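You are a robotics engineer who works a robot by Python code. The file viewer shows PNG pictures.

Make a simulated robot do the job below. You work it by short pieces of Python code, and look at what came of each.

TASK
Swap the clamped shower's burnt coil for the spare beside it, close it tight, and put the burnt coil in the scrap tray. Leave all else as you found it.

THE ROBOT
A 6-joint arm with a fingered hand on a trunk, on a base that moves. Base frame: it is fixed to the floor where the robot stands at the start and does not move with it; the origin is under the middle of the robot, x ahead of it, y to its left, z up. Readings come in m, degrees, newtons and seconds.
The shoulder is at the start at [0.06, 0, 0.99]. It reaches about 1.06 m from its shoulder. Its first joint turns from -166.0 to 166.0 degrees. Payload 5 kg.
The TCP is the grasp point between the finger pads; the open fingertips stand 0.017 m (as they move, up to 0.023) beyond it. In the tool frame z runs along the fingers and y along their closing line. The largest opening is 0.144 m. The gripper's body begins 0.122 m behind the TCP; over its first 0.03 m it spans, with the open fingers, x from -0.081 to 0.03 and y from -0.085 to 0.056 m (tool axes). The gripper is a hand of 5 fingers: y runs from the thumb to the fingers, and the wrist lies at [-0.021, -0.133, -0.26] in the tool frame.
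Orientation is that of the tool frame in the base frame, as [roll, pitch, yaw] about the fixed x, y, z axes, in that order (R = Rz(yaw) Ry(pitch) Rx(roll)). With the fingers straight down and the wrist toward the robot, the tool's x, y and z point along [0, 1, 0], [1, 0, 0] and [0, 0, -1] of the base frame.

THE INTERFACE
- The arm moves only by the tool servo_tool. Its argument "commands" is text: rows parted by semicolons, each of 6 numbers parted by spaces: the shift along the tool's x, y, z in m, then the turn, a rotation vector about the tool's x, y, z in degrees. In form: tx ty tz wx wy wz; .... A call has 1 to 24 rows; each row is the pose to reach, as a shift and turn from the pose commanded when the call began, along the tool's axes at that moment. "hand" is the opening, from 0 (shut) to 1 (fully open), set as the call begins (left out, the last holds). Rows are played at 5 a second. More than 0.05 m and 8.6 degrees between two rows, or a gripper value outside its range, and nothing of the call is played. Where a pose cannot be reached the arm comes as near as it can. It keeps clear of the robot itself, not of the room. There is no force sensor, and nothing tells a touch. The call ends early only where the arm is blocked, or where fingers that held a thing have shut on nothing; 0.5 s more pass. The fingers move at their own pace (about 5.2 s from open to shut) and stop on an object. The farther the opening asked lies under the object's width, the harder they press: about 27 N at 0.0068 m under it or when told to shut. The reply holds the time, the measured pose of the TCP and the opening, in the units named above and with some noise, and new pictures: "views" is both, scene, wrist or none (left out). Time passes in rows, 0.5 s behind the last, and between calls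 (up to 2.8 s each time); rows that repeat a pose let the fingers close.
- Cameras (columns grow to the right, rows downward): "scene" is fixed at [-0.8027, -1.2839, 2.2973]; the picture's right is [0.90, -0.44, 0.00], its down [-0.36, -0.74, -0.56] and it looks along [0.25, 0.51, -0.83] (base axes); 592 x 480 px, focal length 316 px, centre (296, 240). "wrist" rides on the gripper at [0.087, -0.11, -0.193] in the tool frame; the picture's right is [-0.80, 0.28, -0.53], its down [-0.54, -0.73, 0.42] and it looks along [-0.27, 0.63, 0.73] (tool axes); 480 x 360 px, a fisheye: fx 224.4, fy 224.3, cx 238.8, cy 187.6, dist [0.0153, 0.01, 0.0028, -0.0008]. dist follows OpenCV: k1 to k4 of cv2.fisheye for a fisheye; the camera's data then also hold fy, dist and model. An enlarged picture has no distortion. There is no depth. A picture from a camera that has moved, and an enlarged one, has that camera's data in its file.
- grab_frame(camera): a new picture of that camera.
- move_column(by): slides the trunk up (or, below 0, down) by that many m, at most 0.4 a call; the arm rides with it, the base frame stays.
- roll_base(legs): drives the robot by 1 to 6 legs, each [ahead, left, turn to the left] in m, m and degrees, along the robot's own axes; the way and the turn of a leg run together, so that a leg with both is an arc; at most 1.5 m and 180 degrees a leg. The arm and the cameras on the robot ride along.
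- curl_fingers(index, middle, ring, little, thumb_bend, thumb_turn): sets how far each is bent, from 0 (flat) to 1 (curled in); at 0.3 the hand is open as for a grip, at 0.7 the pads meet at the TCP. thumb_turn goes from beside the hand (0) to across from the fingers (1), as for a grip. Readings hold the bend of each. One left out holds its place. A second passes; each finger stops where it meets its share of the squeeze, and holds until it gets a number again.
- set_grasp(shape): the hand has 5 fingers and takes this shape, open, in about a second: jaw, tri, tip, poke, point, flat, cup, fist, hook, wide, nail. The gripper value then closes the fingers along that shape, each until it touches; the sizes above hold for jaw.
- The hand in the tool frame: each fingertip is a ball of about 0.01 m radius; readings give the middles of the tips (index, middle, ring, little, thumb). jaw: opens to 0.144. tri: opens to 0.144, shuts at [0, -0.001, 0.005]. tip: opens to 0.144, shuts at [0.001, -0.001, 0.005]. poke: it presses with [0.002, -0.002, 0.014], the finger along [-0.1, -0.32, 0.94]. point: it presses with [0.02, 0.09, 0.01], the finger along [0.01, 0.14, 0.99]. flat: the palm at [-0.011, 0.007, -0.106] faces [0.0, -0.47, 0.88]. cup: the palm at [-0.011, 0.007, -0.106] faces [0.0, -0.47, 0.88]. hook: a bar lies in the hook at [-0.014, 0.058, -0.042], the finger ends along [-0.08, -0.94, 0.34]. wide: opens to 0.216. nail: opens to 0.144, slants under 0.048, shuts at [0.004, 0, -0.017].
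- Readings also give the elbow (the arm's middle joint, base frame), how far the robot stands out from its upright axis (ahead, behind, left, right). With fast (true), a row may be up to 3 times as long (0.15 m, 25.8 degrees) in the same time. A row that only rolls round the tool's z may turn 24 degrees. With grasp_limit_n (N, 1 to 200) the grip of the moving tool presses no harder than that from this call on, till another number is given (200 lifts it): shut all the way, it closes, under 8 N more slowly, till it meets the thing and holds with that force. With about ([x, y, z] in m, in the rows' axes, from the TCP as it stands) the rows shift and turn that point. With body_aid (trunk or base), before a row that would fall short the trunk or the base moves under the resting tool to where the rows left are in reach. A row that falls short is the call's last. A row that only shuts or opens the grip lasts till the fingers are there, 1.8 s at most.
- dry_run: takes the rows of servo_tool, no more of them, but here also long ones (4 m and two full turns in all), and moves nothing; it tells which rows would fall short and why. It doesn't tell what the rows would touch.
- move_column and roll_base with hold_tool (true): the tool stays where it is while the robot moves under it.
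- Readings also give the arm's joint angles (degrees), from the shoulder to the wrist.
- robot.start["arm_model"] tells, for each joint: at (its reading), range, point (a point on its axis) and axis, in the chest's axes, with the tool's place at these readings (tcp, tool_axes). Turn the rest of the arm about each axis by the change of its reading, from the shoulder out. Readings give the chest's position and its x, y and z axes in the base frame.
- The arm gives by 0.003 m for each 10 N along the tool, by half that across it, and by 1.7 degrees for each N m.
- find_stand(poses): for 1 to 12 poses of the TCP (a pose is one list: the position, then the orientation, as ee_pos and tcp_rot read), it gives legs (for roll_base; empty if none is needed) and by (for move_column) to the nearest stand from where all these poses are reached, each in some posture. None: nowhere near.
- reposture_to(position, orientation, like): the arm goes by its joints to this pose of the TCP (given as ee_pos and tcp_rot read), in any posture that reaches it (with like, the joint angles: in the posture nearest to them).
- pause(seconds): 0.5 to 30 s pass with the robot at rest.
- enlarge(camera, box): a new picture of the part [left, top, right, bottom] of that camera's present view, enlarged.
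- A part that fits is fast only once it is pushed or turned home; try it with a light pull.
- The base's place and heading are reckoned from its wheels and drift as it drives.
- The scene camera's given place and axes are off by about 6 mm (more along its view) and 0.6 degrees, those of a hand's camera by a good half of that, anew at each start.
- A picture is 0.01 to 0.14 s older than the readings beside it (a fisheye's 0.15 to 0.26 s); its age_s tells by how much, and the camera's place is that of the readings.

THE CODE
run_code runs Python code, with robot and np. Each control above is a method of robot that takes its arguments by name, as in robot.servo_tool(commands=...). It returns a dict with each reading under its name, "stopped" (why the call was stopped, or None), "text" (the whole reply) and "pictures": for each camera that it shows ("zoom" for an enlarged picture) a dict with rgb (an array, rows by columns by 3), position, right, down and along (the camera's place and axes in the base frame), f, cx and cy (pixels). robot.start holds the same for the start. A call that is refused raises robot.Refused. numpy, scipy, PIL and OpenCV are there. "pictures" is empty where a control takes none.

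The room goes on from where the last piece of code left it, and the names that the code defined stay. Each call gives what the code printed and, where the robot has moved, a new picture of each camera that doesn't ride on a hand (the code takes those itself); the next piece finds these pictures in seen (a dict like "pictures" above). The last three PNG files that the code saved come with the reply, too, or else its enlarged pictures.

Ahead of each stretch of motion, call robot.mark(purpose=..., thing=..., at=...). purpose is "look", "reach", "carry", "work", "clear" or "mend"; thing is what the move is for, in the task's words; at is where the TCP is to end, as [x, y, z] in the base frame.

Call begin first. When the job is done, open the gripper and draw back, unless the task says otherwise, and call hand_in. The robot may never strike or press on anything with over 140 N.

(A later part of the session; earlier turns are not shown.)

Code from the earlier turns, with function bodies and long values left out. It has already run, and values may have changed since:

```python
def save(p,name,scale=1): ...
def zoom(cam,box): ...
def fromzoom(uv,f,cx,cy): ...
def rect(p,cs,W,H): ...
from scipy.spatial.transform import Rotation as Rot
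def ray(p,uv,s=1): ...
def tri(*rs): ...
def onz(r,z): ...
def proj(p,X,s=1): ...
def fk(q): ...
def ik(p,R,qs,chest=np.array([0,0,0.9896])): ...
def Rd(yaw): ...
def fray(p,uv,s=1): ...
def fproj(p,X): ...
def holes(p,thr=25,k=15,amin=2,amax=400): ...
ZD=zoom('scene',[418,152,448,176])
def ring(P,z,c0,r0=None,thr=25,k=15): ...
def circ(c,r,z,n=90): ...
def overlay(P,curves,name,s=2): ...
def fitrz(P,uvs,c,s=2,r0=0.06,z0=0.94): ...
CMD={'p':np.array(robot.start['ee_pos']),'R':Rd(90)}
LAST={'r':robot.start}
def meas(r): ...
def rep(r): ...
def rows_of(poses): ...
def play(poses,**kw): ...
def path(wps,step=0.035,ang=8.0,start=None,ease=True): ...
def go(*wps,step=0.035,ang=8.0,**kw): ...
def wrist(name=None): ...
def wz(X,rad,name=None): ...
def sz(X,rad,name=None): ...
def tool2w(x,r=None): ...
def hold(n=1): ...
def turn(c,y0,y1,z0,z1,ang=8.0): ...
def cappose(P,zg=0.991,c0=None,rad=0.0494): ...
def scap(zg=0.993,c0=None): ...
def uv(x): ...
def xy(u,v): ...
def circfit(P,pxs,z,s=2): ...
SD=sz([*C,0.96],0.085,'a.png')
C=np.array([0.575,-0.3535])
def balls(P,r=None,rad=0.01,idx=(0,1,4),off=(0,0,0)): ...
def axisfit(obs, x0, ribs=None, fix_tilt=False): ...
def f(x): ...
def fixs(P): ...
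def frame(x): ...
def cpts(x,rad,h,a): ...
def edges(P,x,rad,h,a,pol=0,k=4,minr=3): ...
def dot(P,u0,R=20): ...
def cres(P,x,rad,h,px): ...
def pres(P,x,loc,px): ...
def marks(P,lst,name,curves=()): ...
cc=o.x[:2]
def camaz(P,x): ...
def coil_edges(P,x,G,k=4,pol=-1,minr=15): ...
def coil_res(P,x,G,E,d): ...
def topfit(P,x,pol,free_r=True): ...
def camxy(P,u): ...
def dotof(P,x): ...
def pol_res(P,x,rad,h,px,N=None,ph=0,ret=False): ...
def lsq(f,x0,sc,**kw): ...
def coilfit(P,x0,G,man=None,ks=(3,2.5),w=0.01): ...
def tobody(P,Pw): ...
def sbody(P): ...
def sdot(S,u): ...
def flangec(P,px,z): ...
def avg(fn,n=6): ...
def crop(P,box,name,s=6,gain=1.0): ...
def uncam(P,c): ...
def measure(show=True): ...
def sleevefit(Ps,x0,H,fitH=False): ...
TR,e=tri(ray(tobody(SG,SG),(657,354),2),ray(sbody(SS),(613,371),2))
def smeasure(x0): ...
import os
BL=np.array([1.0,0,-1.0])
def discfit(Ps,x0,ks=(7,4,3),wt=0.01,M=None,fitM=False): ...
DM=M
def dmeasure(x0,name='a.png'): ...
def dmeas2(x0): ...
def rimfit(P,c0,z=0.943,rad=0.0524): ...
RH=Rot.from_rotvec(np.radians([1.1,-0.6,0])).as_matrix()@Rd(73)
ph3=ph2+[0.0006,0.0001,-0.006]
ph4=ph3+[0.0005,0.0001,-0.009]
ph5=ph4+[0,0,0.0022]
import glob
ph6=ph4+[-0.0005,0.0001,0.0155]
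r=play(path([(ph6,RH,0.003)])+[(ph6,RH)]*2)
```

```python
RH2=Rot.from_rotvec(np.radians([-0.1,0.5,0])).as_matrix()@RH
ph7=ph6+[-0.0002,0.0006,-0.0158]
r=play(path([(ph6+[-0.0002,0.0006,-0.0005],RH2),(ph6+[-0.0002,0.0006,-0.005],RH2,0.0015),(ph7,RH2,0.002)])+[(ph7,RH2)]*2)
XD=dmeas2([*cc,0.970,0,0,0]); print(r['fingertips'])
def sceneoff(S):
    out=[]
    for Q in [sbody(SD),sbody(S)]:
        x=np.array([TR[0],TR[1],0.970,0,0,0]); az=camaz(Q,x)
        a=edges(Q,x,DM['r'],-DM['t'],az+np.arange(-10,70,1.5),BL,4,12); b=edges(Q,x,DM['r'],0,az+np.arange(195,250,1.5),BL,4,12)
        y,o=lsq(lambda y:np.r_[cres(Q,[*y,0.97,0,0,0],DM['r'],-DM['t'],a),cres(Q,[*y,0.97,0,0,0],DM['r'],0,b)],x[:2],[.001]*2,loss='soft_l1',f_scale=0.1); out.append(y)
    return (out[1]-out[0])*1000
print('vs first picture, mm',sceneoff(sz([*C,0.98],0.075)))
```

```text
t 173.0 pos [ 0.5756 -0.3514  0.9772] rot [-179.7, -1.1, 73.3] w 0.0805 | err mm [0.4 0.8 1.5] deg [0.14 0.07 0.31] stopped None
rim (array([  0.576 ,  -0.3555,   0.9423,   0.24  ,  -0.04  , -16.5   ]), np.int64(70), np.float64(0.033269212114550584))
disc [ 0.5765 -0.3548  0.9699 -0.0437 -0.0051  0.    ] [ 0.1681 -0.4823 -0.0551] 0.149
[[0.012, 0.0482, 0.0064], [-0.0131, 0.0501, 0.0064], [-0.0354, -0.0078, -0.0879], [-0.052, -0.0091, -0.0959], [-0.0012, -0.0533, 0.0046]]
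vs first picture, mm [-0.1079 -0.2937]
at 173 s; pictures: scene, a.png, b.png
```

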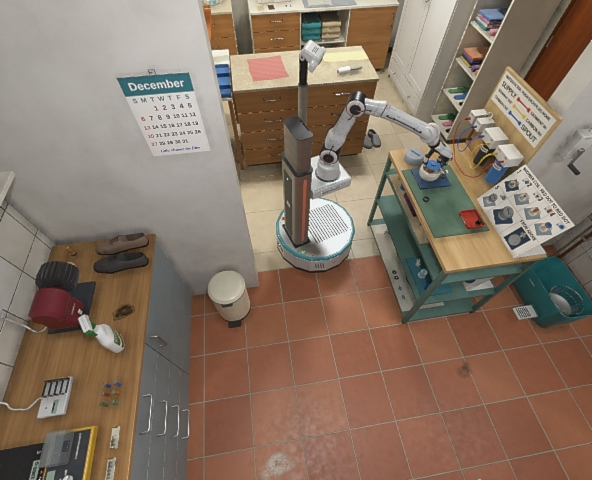

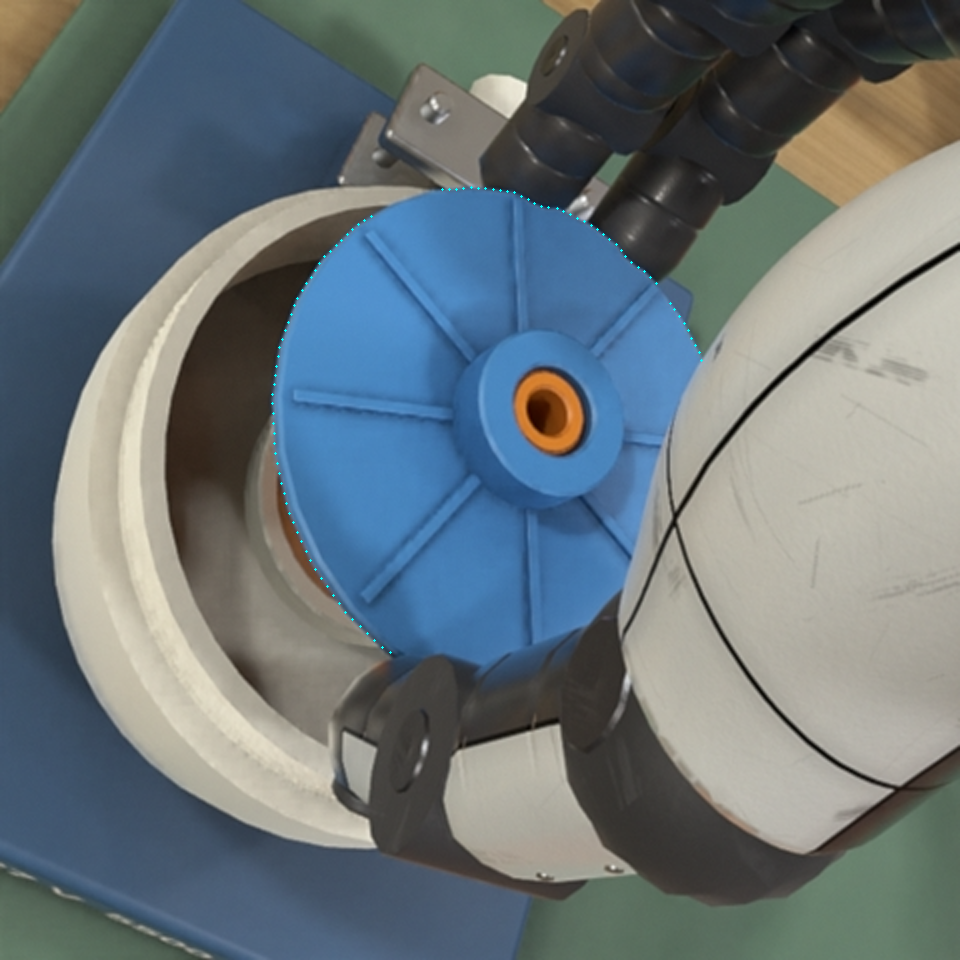

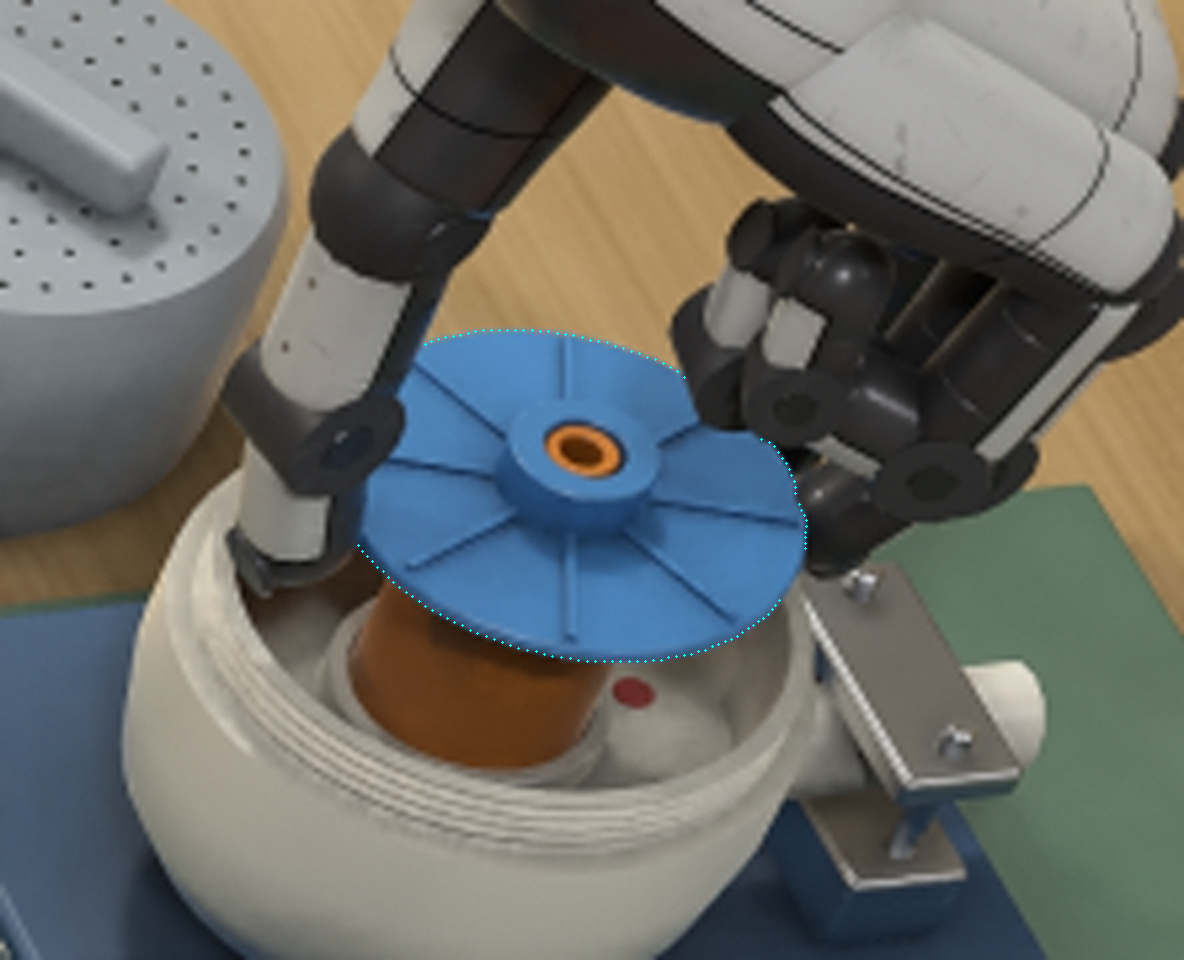

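```python
robot.mark(purpose='clear',thing='blue disc',at=[*C,1.02])
r=play([(ph7+[0,0,0.0008],RH2)]*2,hand=0.74,grasp_limit_n=200); print(r['fingertips'])
CP=np.array([0.6205,-0.1633])-0.0022*np.array([0.906,-0.423])+[0.0008,0]
robot.mark(purpose='reach',thing='shower cap',at=[*CP,0.880])
q=np.array(r['joint angles'])
for yw in [110,130,150]: print(yw,ik(np.array([*CP,0.88]),Rd(yw),q),ik(np.array([*C,1.05]),Rd(yw),q))
print('vs first picture, mm',sceneoff(sz([*C,0.98],0.075,'b.png')))
```

```text
t 174.7 pos [ 0.5763 -0.3508  0.9767] rot [-179.7, -1.1, 73.3] w 0.1075 | err mm [1.1 1.4 0.2] deg [0.14 0.07 0.31] stopped None
[[0.0123, 0.0635, 0.0061], [-0.0127, 0.0634, 0.0061], [-0.0348, -0.0093, -0.0792], [-0.0521, -0.0124, -0.0878], [0.0002, -0.0648, 0.0041]]
110 (array([ 27.437 ,  14.5795,   0.    , 107.0964,  31.4818,  46.579 , -89.2622]), np.float64(3.1100506338167735e-11)) (array([ 46.6602,  21.401 ,   0.    ,  73.3336,  10.5068,  85.9409, -98.7853]), np.float64(1.270707949690807e-13))
130 (array([  29.4201,   20.9134,    0.    ,   98.3037,   26.0653,   64.3989, -110.913 ]), np.float64(1.3661658514030456e-14)) (array([  46.9785,   30.6206,    0.    ,   59.8557,    3.2379,  106.4281, -121.6415]), np.float64(9.773463263820628e-14))
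150 (array([  29.5387,   27.9991,    0.    ,   87.8408,   16.5022,   82.1812, -129.488 ]), np.float64(1.6006134993290141e-10)) (array([  45.8659,   42.0987,    0.    ,   41.5932,  -11.5334,  131.9862, -147.27  ]), np.float64(2.4366062330429316e-11))
vs first picture, mm [ 0.0382 -0.1782]
at 175 s; pictures: scene, b.png
```

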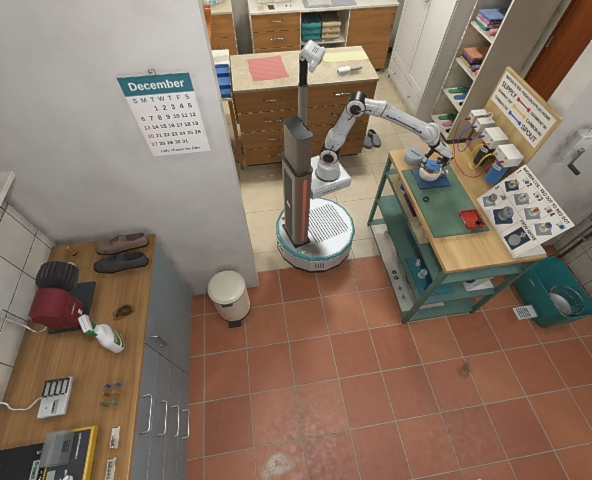

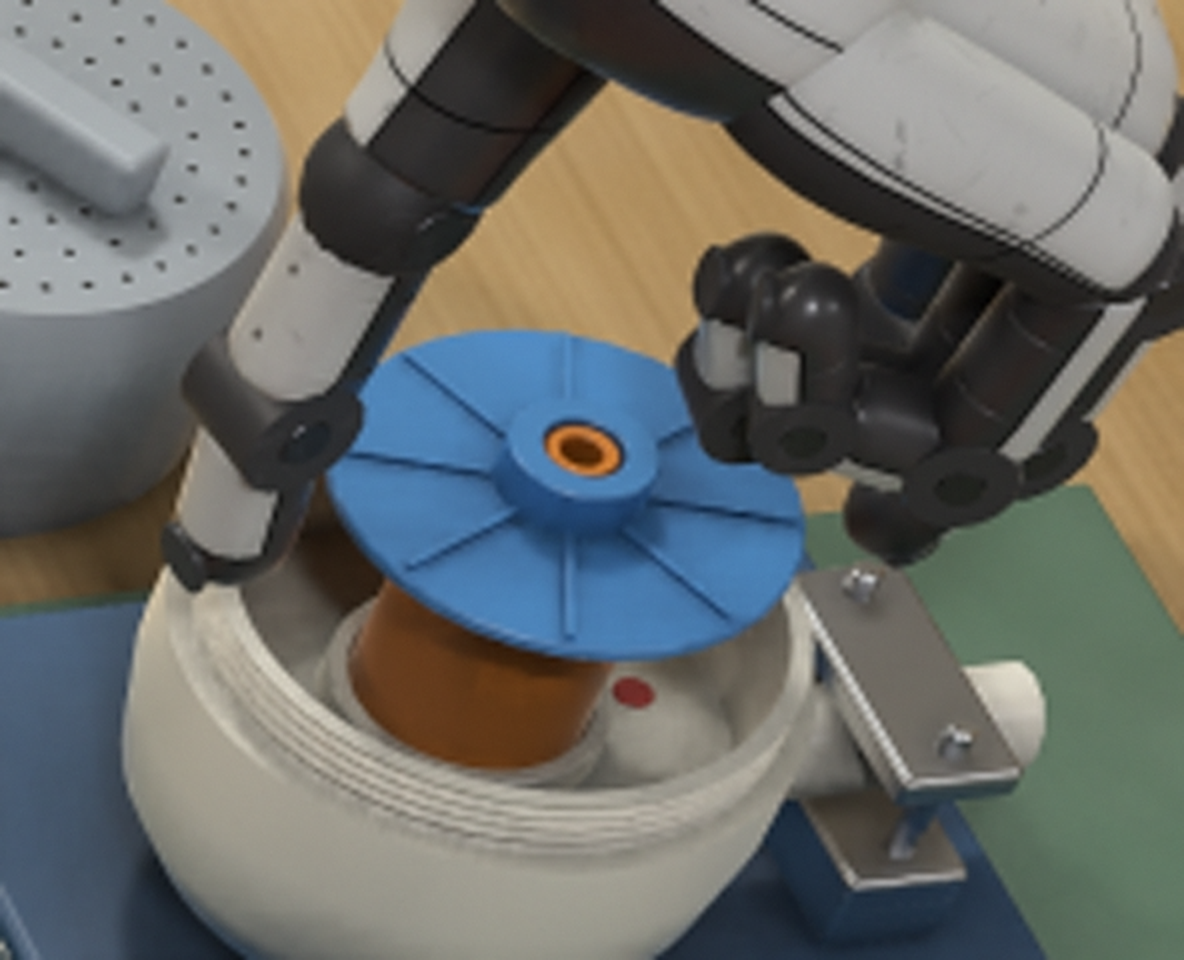

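```python
r=play(path([([ph7[0],ph7[1],1.015],74,0.02),([*xy(-0.002,0.04),1.025],80),([*xy(-0.008,0.15),1.015],95),([*CP,0.975],100),([*CP,0.945],100,0.02),([*CP,0.938],100,0.004)]),hand=1.0)
P=wz([*CP,0.895],0.08,'a.png'); x=cappose(P,0.897,CP); print(x); p,R=meas(r); print(R.T@(x[0][:3]-p),r['fingertips']); S=sz([*C,0.96],0.085,'b.png')
```

```text
t 177.8 pos [ 0.6183 -0.1614  0.9387] rot [180.0, -0.1, 99.8] w 0.1368 | err mm [-1.   1.   0.7] deg [ 0.1   0.02 -0.2 ] stopped None
(array([ 0.6205, -0.1629,  0.8962,  0.175 , -0.1354,  3.4769]), 29, 0.09)
[-0.002   0.0019  0.0425] [[0.0117, 0.0782, 0.006], [-0.0133, 0.0823, 0.0056], [-0.0362, -0.0101, -0.0788], [-0.0521, -0.0124, -0.0878], [-0.0001, -0.0836, 0.0023]]
at 179 s; pictures: scene, a.png, b.png
```

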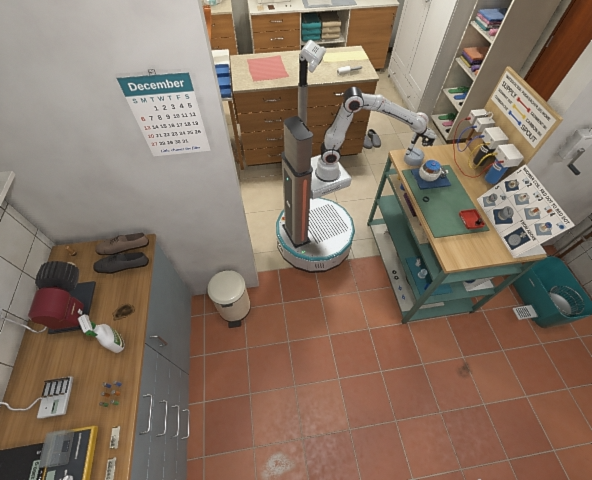

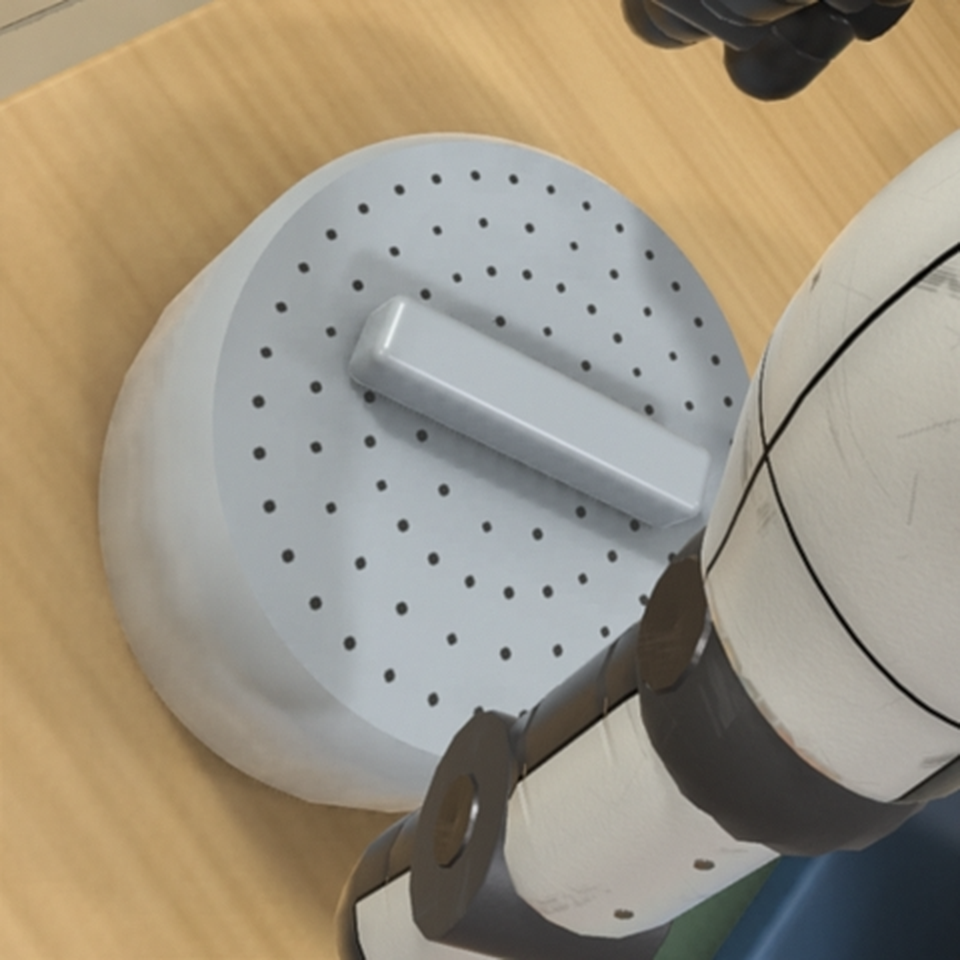

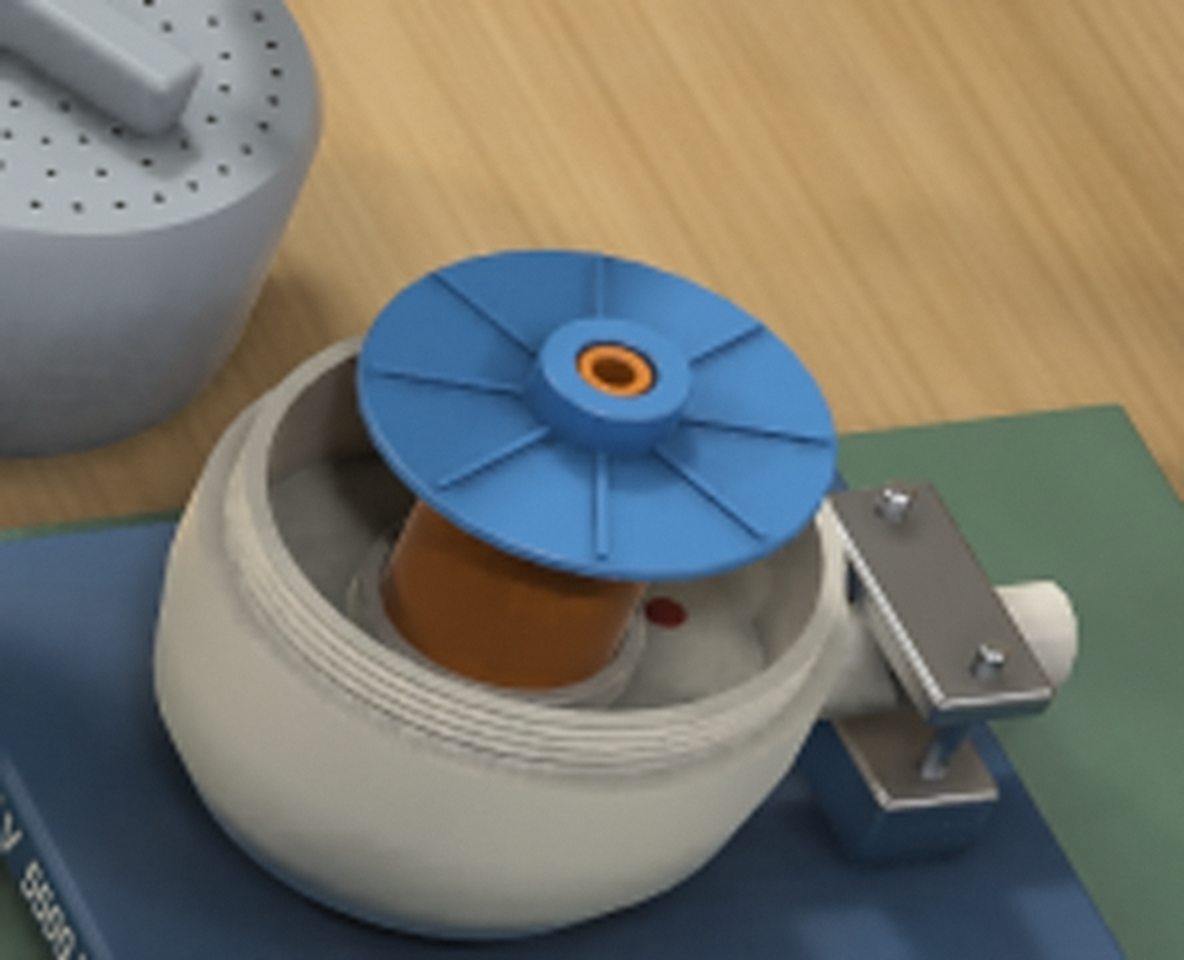

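```python
CP2=CP+(Rd(100)@[-0.001,0,0])[:2]
r=go(([*CP2,0.888],100,0.018),([*CP2,0.8805],100,0.005))
r=play(hold(1),hand=0.72); print(r['fingertips'])
P=wz([*CP,0.895],0.08); x=cappose(P,0.897,CP); p,R=meas(r); print(x,R.T@(x[0][:3]-p))
robot.mark(purpose='carry',thing='shower cap',at=[*C,0.982])
r=play(path([([*CP2,0.888],100,0.004),([*CP2,0.96],100,0.025),([*xy(-0.01,0.18),1.015],100),([*xy(-0.007,0.135),1.05],100),([*xy(0,0.025),1.055],100),([*C,1.045],100,0.015),([*C,1.04],100,0.005)])+[(np.array([*C,1.04]),Rd(100))]*2)
P=wz([*C,1.04],0.085,'a.png'); x=cappose(P,1.056,C); p,R=meas(r); print(x,R.T@(x[0][:3]-p)); S=sz([*C,1.0],0.12,'b.png')
```

```text
t 182.1 pos [ 0.6179 -0.1638  0.8803] rot [180.0, -0.1, 99.8] w 0.1368 | err mm [-1.6 -0.4 -0.2] deg [ 0.1   0.02 -0.2 ] stopped None
t 183.4 pos [ 0.6179 -0.1634  0.8801] rot [180.0, -0.1, 99.8] w 0.1185 | err mm [-1.6 -0.  -0.4] deg [ 0.1   0.02 -0.2 ] stopped None
[[0.0118, 0.07, 0.0062], [-0.0128, 0.0704, 0.0053], [-0.0351, -0.0108, -0.0863], [-0.0513, -0.0104, -0.0936], [-0.0004, -0.0656, 0.0051]]
(array([ 0.624 , -0.162 ,  0.898 ,  0.439 ,  0.0816,  3.8566]), 21, 0.06) [ 0.0003  0.0062 -0.0179]
t 187.2 pos [ 0.5749 -0.3552  1.0398] rot [179.9, -0.2, 100.2] w 0.1184 | err mm [-0.1 -1.7 -0.2] deg [ 0.21 -0.06  0.2 ] stopped None
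(array([ 0.5812, -0.3557,  1.0554,  0.9409,  0.2456,  4.2685]), 22, 0.06) [-0.0015  0.0061 -0.0156]
at 187 s; pictures: scene, a.png, b.png
```

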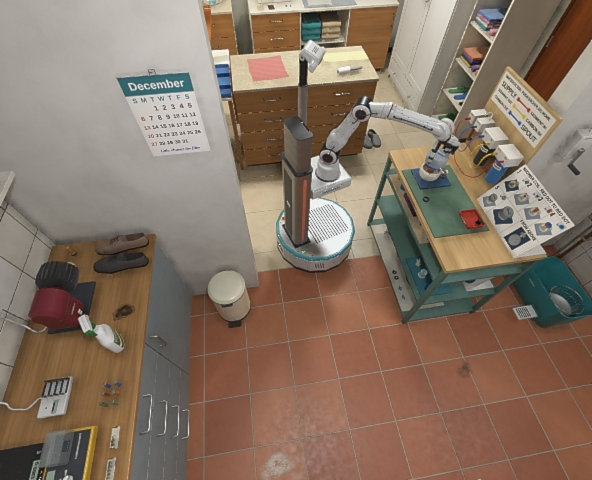

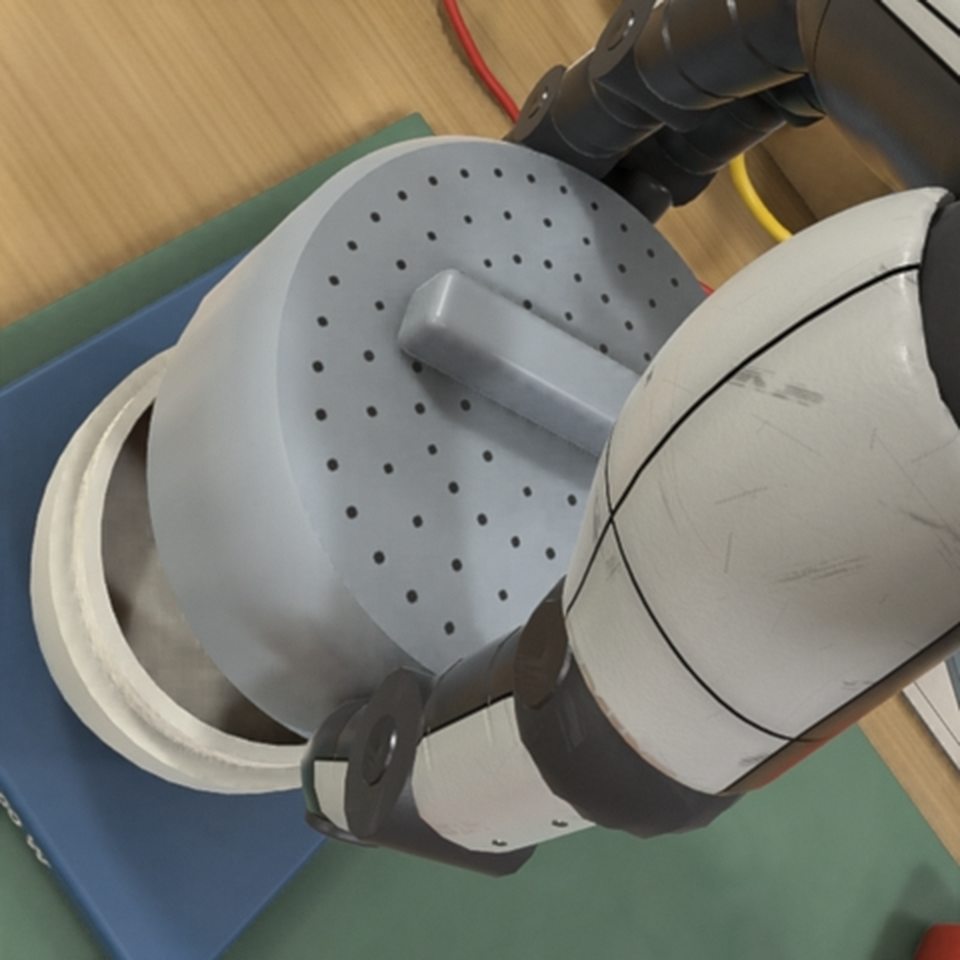

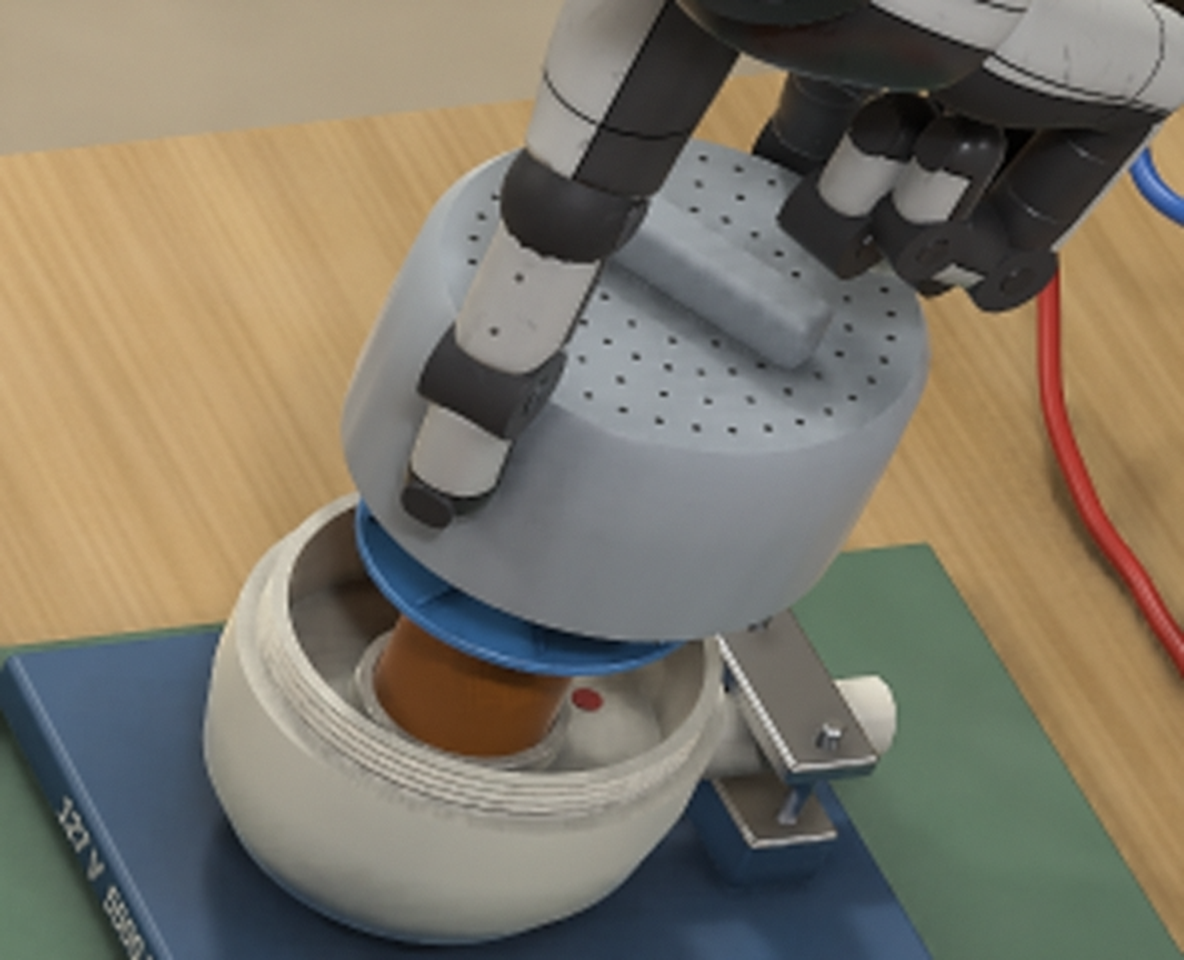

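```python
xr_=rimfit(P,cc); print(xr_); d=x[0][:2]-xr_[0][:2]; print(d*1000)
RK=Rot.from_rotvec(np.radians([-0.6,-0.25,0])).as_matrix()
pk=np.array([C[0]-d[0],C[1]-d[1],0.994])
print(pk)
r=play(path([(pk+[0,0,0.034],RK@Rd(100),0.008),(pk+[0,0,0.004],RK@Rd(100),0.012),(pk,RK@Rd(100),0.004)])+[(pk,RK@Rd(100))]*2)
P=wz([*C,0.99],0.085,'a.png'); x=cappose(P,1.01,C); p,R=meas(r); print(x,R.T@(x[0][:3]-p)); S=sz([*C,0.97],0.11,'b.png')
def scap2(zg):
    S=sz([*C,zg],0.07); return cappose(sbody(S),zg,cc), cappose(sbody(ZD),0.991,cc)
print(ring(sbody(ZD),0.991,cc)[:2],ring(sbody(sz([*C,1.01],0.07)),x[0][2],cc)[:2])
```

```text
(array([  0.5786,  -0.3538,   0.9402,   0.24  ,  -0.04  , -16.5   ]), np.int64(60), np.float64(0.03474021492960375))
[ 2.635  -1.8429]
[ 0.5724 -0.3517  0.994 ]
t 188.9 pos [ 0.5729 -0.3523  0.9933] rot [179.7, 0.4, 100.3] w 0.1184 | err mm [ 0.5 -0.6 -0.7] deg [ 0.26 -0.11  0.3 ] stopped None
(array([ 0.5774, -0.3519,  1.0111,  0.2758,  0.1507,  4.1522]), 23, 0.1) [-0.0005  0.0046 -0.0178]
(array([ 0.5738, -0.3563]), np.float64(0.049397294342209366)) (array([ 0.5746, -0.3562]), np.float64(0.04948247833156242))
at 189 s; pictures: scene, a.png, b.png
```

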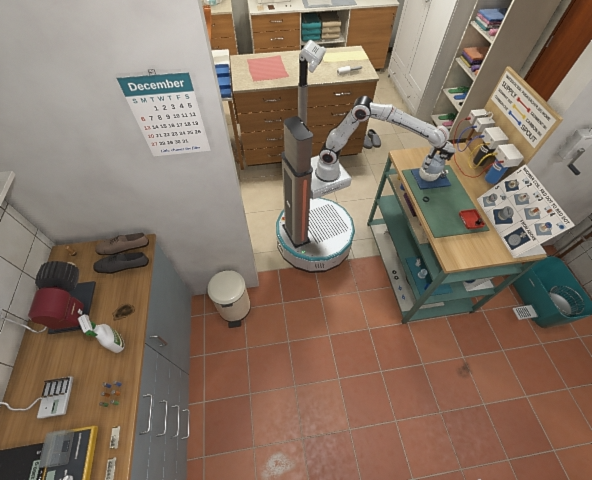

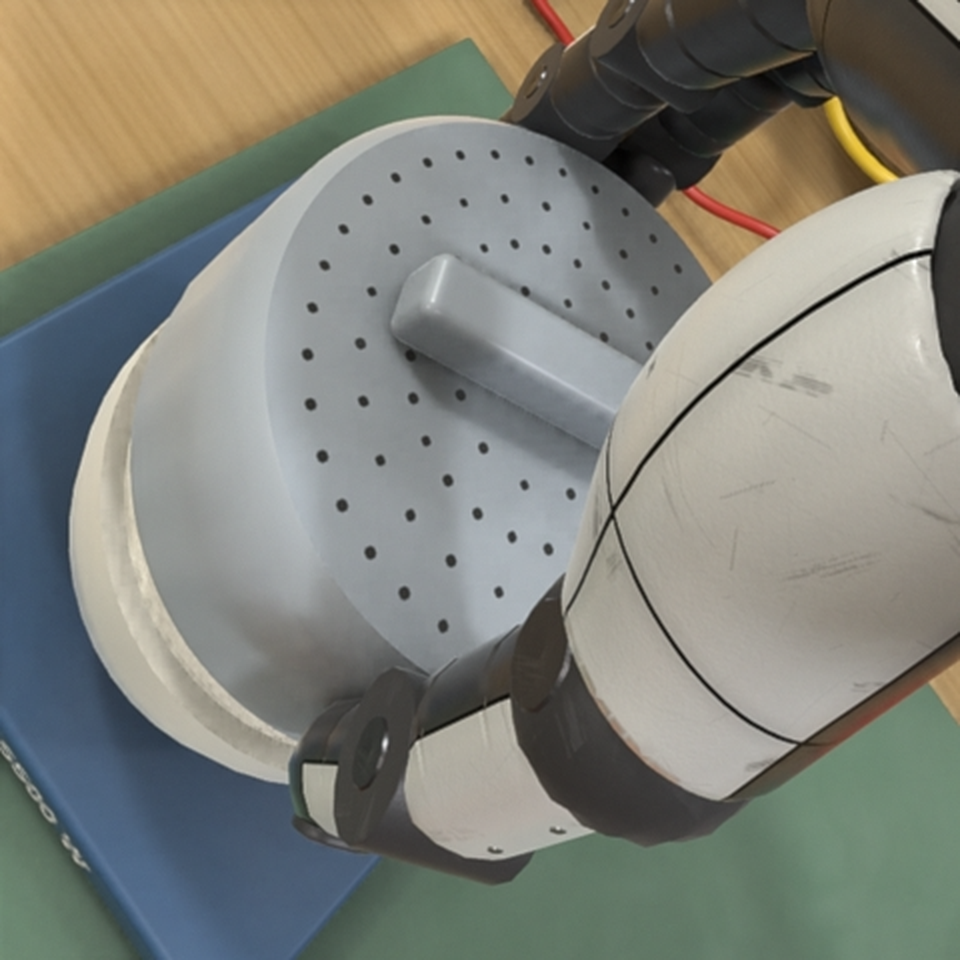

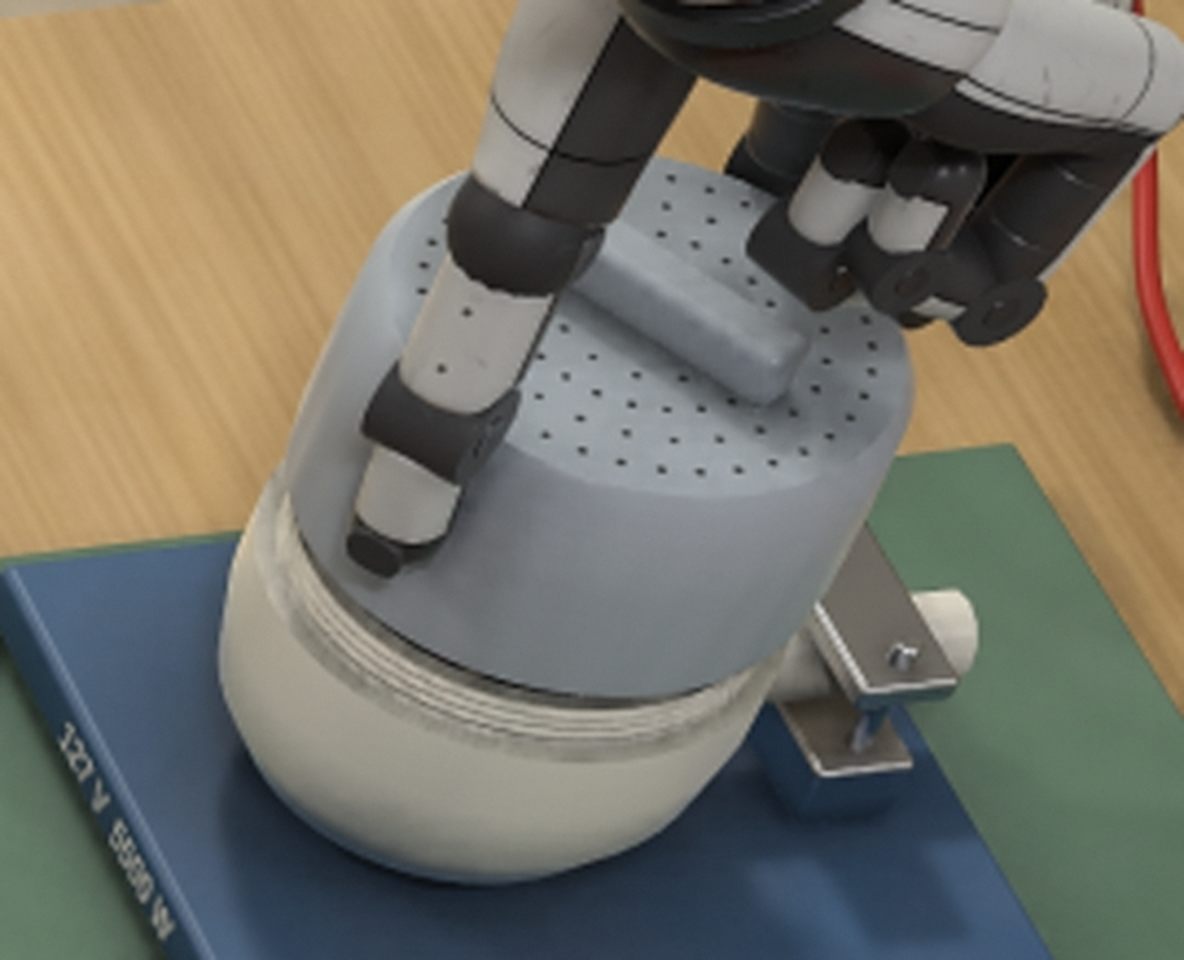

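```python
pk2=pk+[-0.0003,-0.0005,-0.0158]
r=play(path([(pk+[-0.0003,-0.0005,-0.003],RK@Rd(100),0.003),(pk2,RK@Rd(100),0.002)])+[(pk2,RK@Rd(100))])
S0=ring(ZD,0.993,C)[0]; dv=np.array([(0.5746+0.8027),(-0.3423+1.2839)])/(2.2973-0.993)
def capstate(show=True):
    S=sz([*C,0.993],0.07); c,rr,h,ang=ring(S,0.993,C); d=c-S0; up=d@dv/(dv@dv)
    ph=np.degrees(np.angle(np.exp(1j*np.radians(ang*36)).mean()))/36
    print('cap above tight, mm',round(up*1000,2),'side',((d-up*dv)*1000).round(2),'hole phase',round(ph,2),len(h))
    P=wz([*C,0.99],0.085); x=cappose(P,0.991+up,C); p,R=meas(LAST['r']); print(x,R.T@(x[0][:3]-p))
    if show: save(P,'a.png'); sz([*C,0.97],0.11,'b.png')
    return up
capstate();
```

```text
t 191.0 pos [ 0.5706 -0.354   0.9807] rot [179.8, 0.5, 100.3] w 0.1181 | err mm [-1.5 -1.8  2.5] deg [ 0.14 -0.03  0.3 ] stopped None
cap above tight, mm 5.88 side [-0.04  0.06] hole phase 3.84 23
(array([ 0.5763, -0.3528,  0.9978,  0.0808,  0.1088,  4.134 ]), 22, 0.08) [-0.      0.0058 -0.0171]
at 191 s; pictures: scene, a.png, b.png
```

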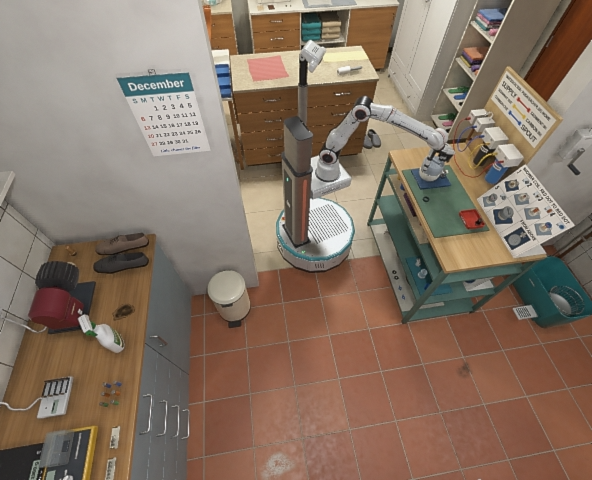

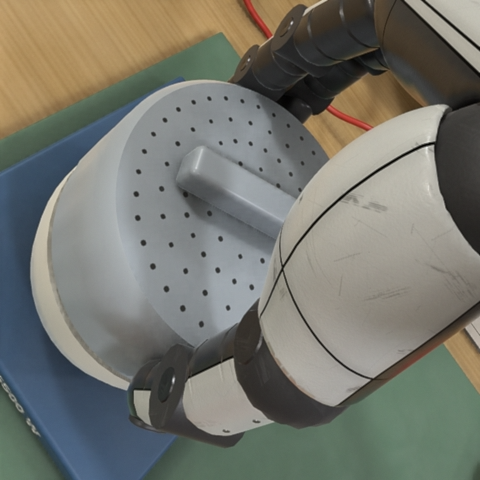

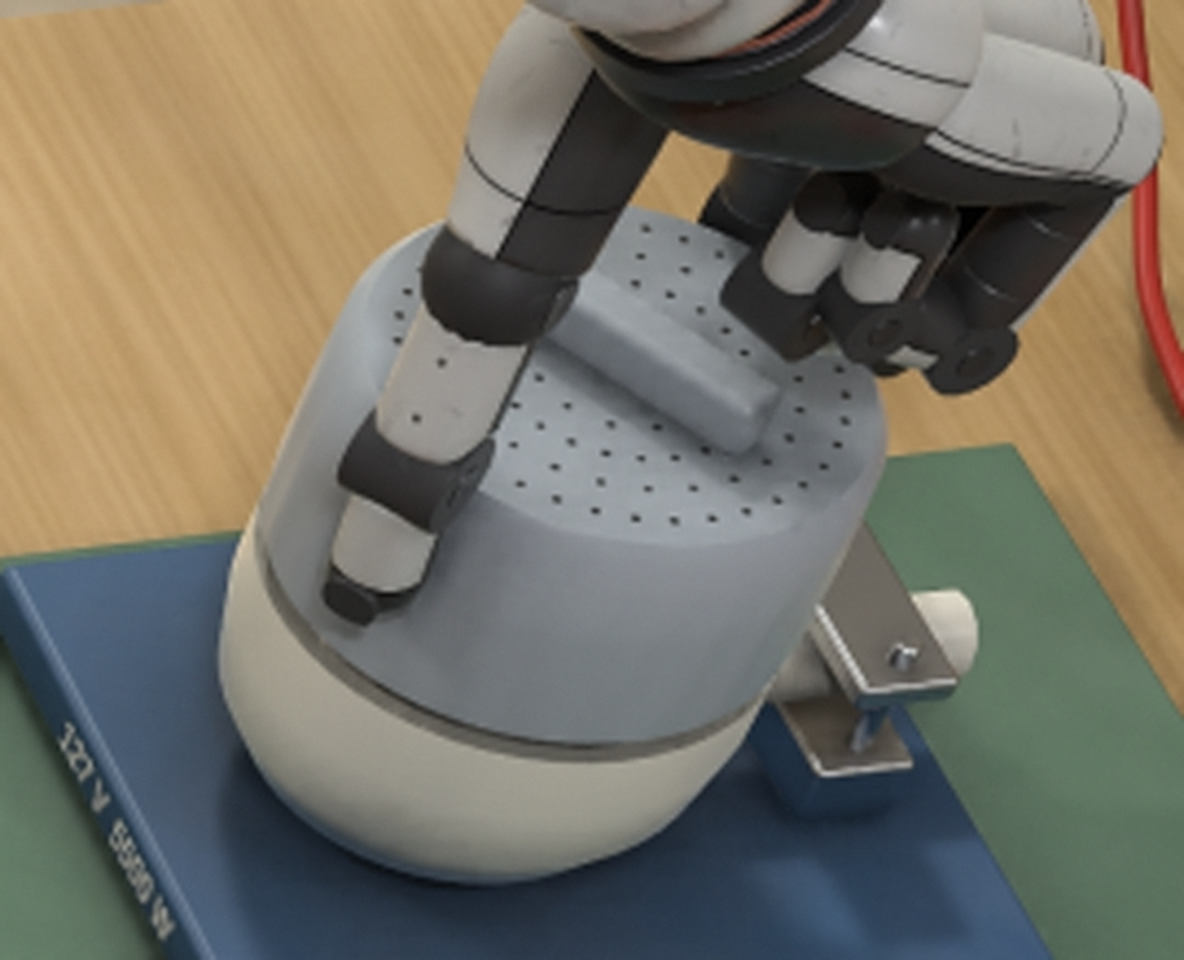

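```python
def screw(deg,ang=8.2,ax=None,dz=None):
    ax=np.array([*(C if ax is None else ax),0]); n=int(np.ceil(abs(deg)/ang)); out=[]; dz=deg/360*0.003 if dz is None else dz
    for k in range(1,n+1):
        Rz=Rot.from_euler('z',deg*k/n,degrees=True).as_matrix(); out.append((ax+Rz@(CMD['p']-ax)+[0,0,dz*k/n],Rz@CMD['R']))
    return out
robot.mark(purpose='work',thing='shower cap',at=[*C,0.977])
r=play(screw(-155,ax=[0.5748,-0.3528])); print(r['fingertips'])
capstate();
```

```text
t 195.2 pos [ 0.5784 -0.3524  0.9792] rot [179.8, 0.5, -54.9] w 0.1172 | err mm [ 0.8 -0.2  2.3] deg [-0.14 -0.03  0.1 ] stopped None
[[0.0132, 0.0706, 0.0057], [-0.0129, 0.0699, 0.0045], [-0.0362, -0.0065, -0.0927], [-0.0533, -0.0081, -0.0999], [0.0, -0.0654, 0.005]]
cap above tight, mm 4.73 side [ 0.07 -0.11] hole phase -0.87 20
(array([ 0.5753, -0.3539,  0.9958,  0.0231,  0.1514, -0.8847]), 21, 0.06) [-0.0007  0.0035 -0.0166]
at 195 s; pictures: scene, a.png, b.png
```

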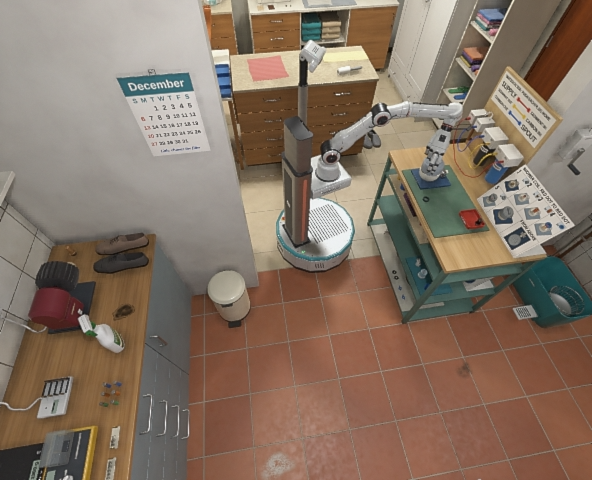

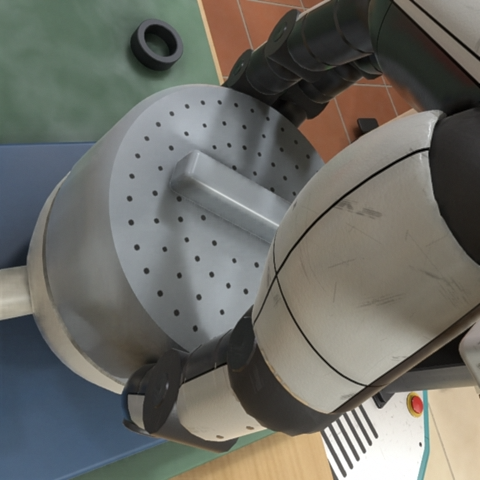

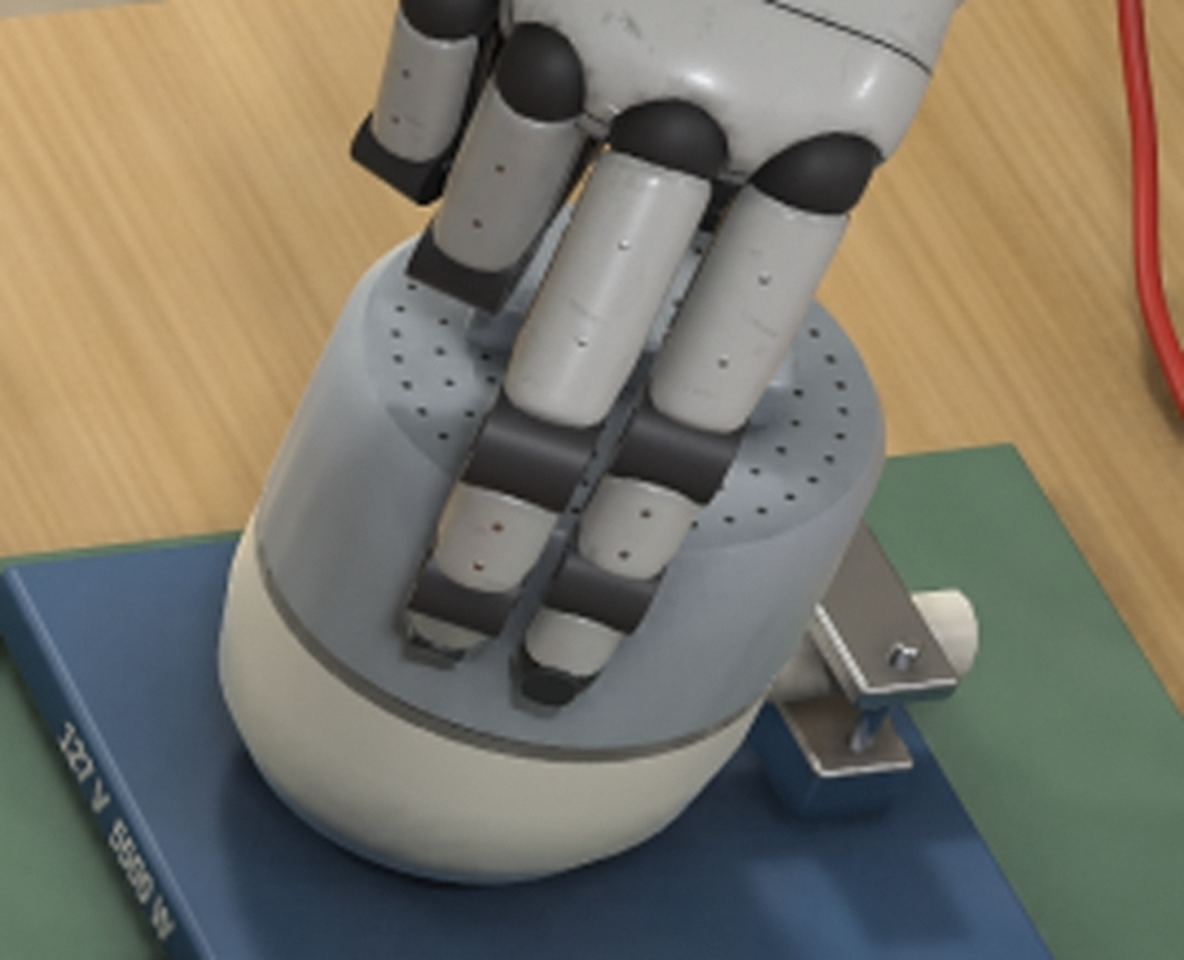

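```python
CA=np.array([0.5745,-0.3533])
def regrip(z):
    robot.mark(purpose='reach',thing='shower cap',at=[*CA,z])
    z0=CMD['p'][2]; zh=z+0.009
    r=play([(CMD['p']+[0,0,0.001],CMD['R'])]*2+turn(CA,-55,-47,z0,zh)+turn(CA,-47,147,zh,zh,15)+turn(CA,147,155,zh,z),hand=1.0)
    if r['stopped']: raise Exception('stopped')
    r=play(hold(1),hand=0.72)
    robot.mark(purpose='work',thing='shower cap',at=[*CA,z-0.00175])
regrip(0.979)
r=play(turn(CA,155,-55,0.979,0.9772,8.2)); capstate(False)
regrip(0.977)
r=play(turn(CA,155,-55,0.977,0.9752,8.2)); capstate(); print(r['fingertips'])
```

```text
t 199.5 pos [ 0.5752 -0.3531  0.9777] rot [179.8, -0.1, 155.0] w 0.1386 | err mm [ 0.7  0.2 -1.3] deg [ 0.22  0.01 -0.  ] stopped None
t 200.6 pos [ 0.5759 -0.3533  0.977 ] rot [179.7, -0.2, 155.0] w 0.1297 | err mm [ 1.4  0.  -2. ] deg [ 0.36  0.05 -0.  ] stopped None
t 205.8 pos [ 0.5744 -0.353   0.9731] rot [179.3, -0.2, -38.6] w 0.1198 | err mm [-0.1  0.3 -4.2] deg [-0.67  0.28  0.24] stopped None
t 206.6 pos [ 0.5747 -0.3531  0.973 ] rot [179.3, -0.1, -54.8] w 0.1198 | err mm [ 0.2  0.2 -4.2] deg [-0.48  0.52  0.2 ] stopped None
cap above tight, mm 2.98 side [ 0.08 -0.11] hole phase -0.49 18
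(array([ 0.5741, -0.3544,  0.9934,  0.0444, -0.0652, -0.0918]), 21, 0.05) [ 0.0008  0.0015 -0.0204]
t 211.1 pos [ 0.5759 -0.3531  0.9761] rot [179.8, 0.1, 154.7] w 0.1366 | err mm [ 1.4  0.2 -0.9] deg [ 0.14 -0.18 -0.3 ] stopped None
t 212.6 pos [ 0.5731 -0.3531  0.9747] rot [179.8, 0.0, 155.2] w 0.1198 | err mm [-1.4  0.2 -2.3] deg [ 0.18 -0.08  0.2 ] stopped None
t 217.7 pos [ 0.5753 -0.3513  0.974 ] rot [179.7, -0.4, -38.5] w 0.1168 | err mm [ 0.8  2.  -1.3] deg [-0.48 -0.12  0.35] stopped None
t 218.5 pos [ 0.5754 -0.3512  0.9739] rot [179.7, -0.3, -55.0] w 0.1167 | err mm [ 0.9  2.1 -1.3] deg [-0.42  0.07 -0.  ] stopped None
cap above tight, mm 0.85 side [ 0.13 -0.19] hole phase 0.19 18
(array([ 0.5737, -0.3545,  0.9917, -0.0905, -0.1658, -0.1784]), 21, 0.08) [ 0.0018  0.0034 -0.0178]
[[0.0129, 0.0692, 0.0057], [-0.0119, 0.0689, 0.0058], [-0.0352, -0.0062, -0.0929], [-0.0526, -0.0083, -0.1001], [0.0002, -0.0674, 0.0049]]
at 218 s; pictures: scene, a.png, b.png
```

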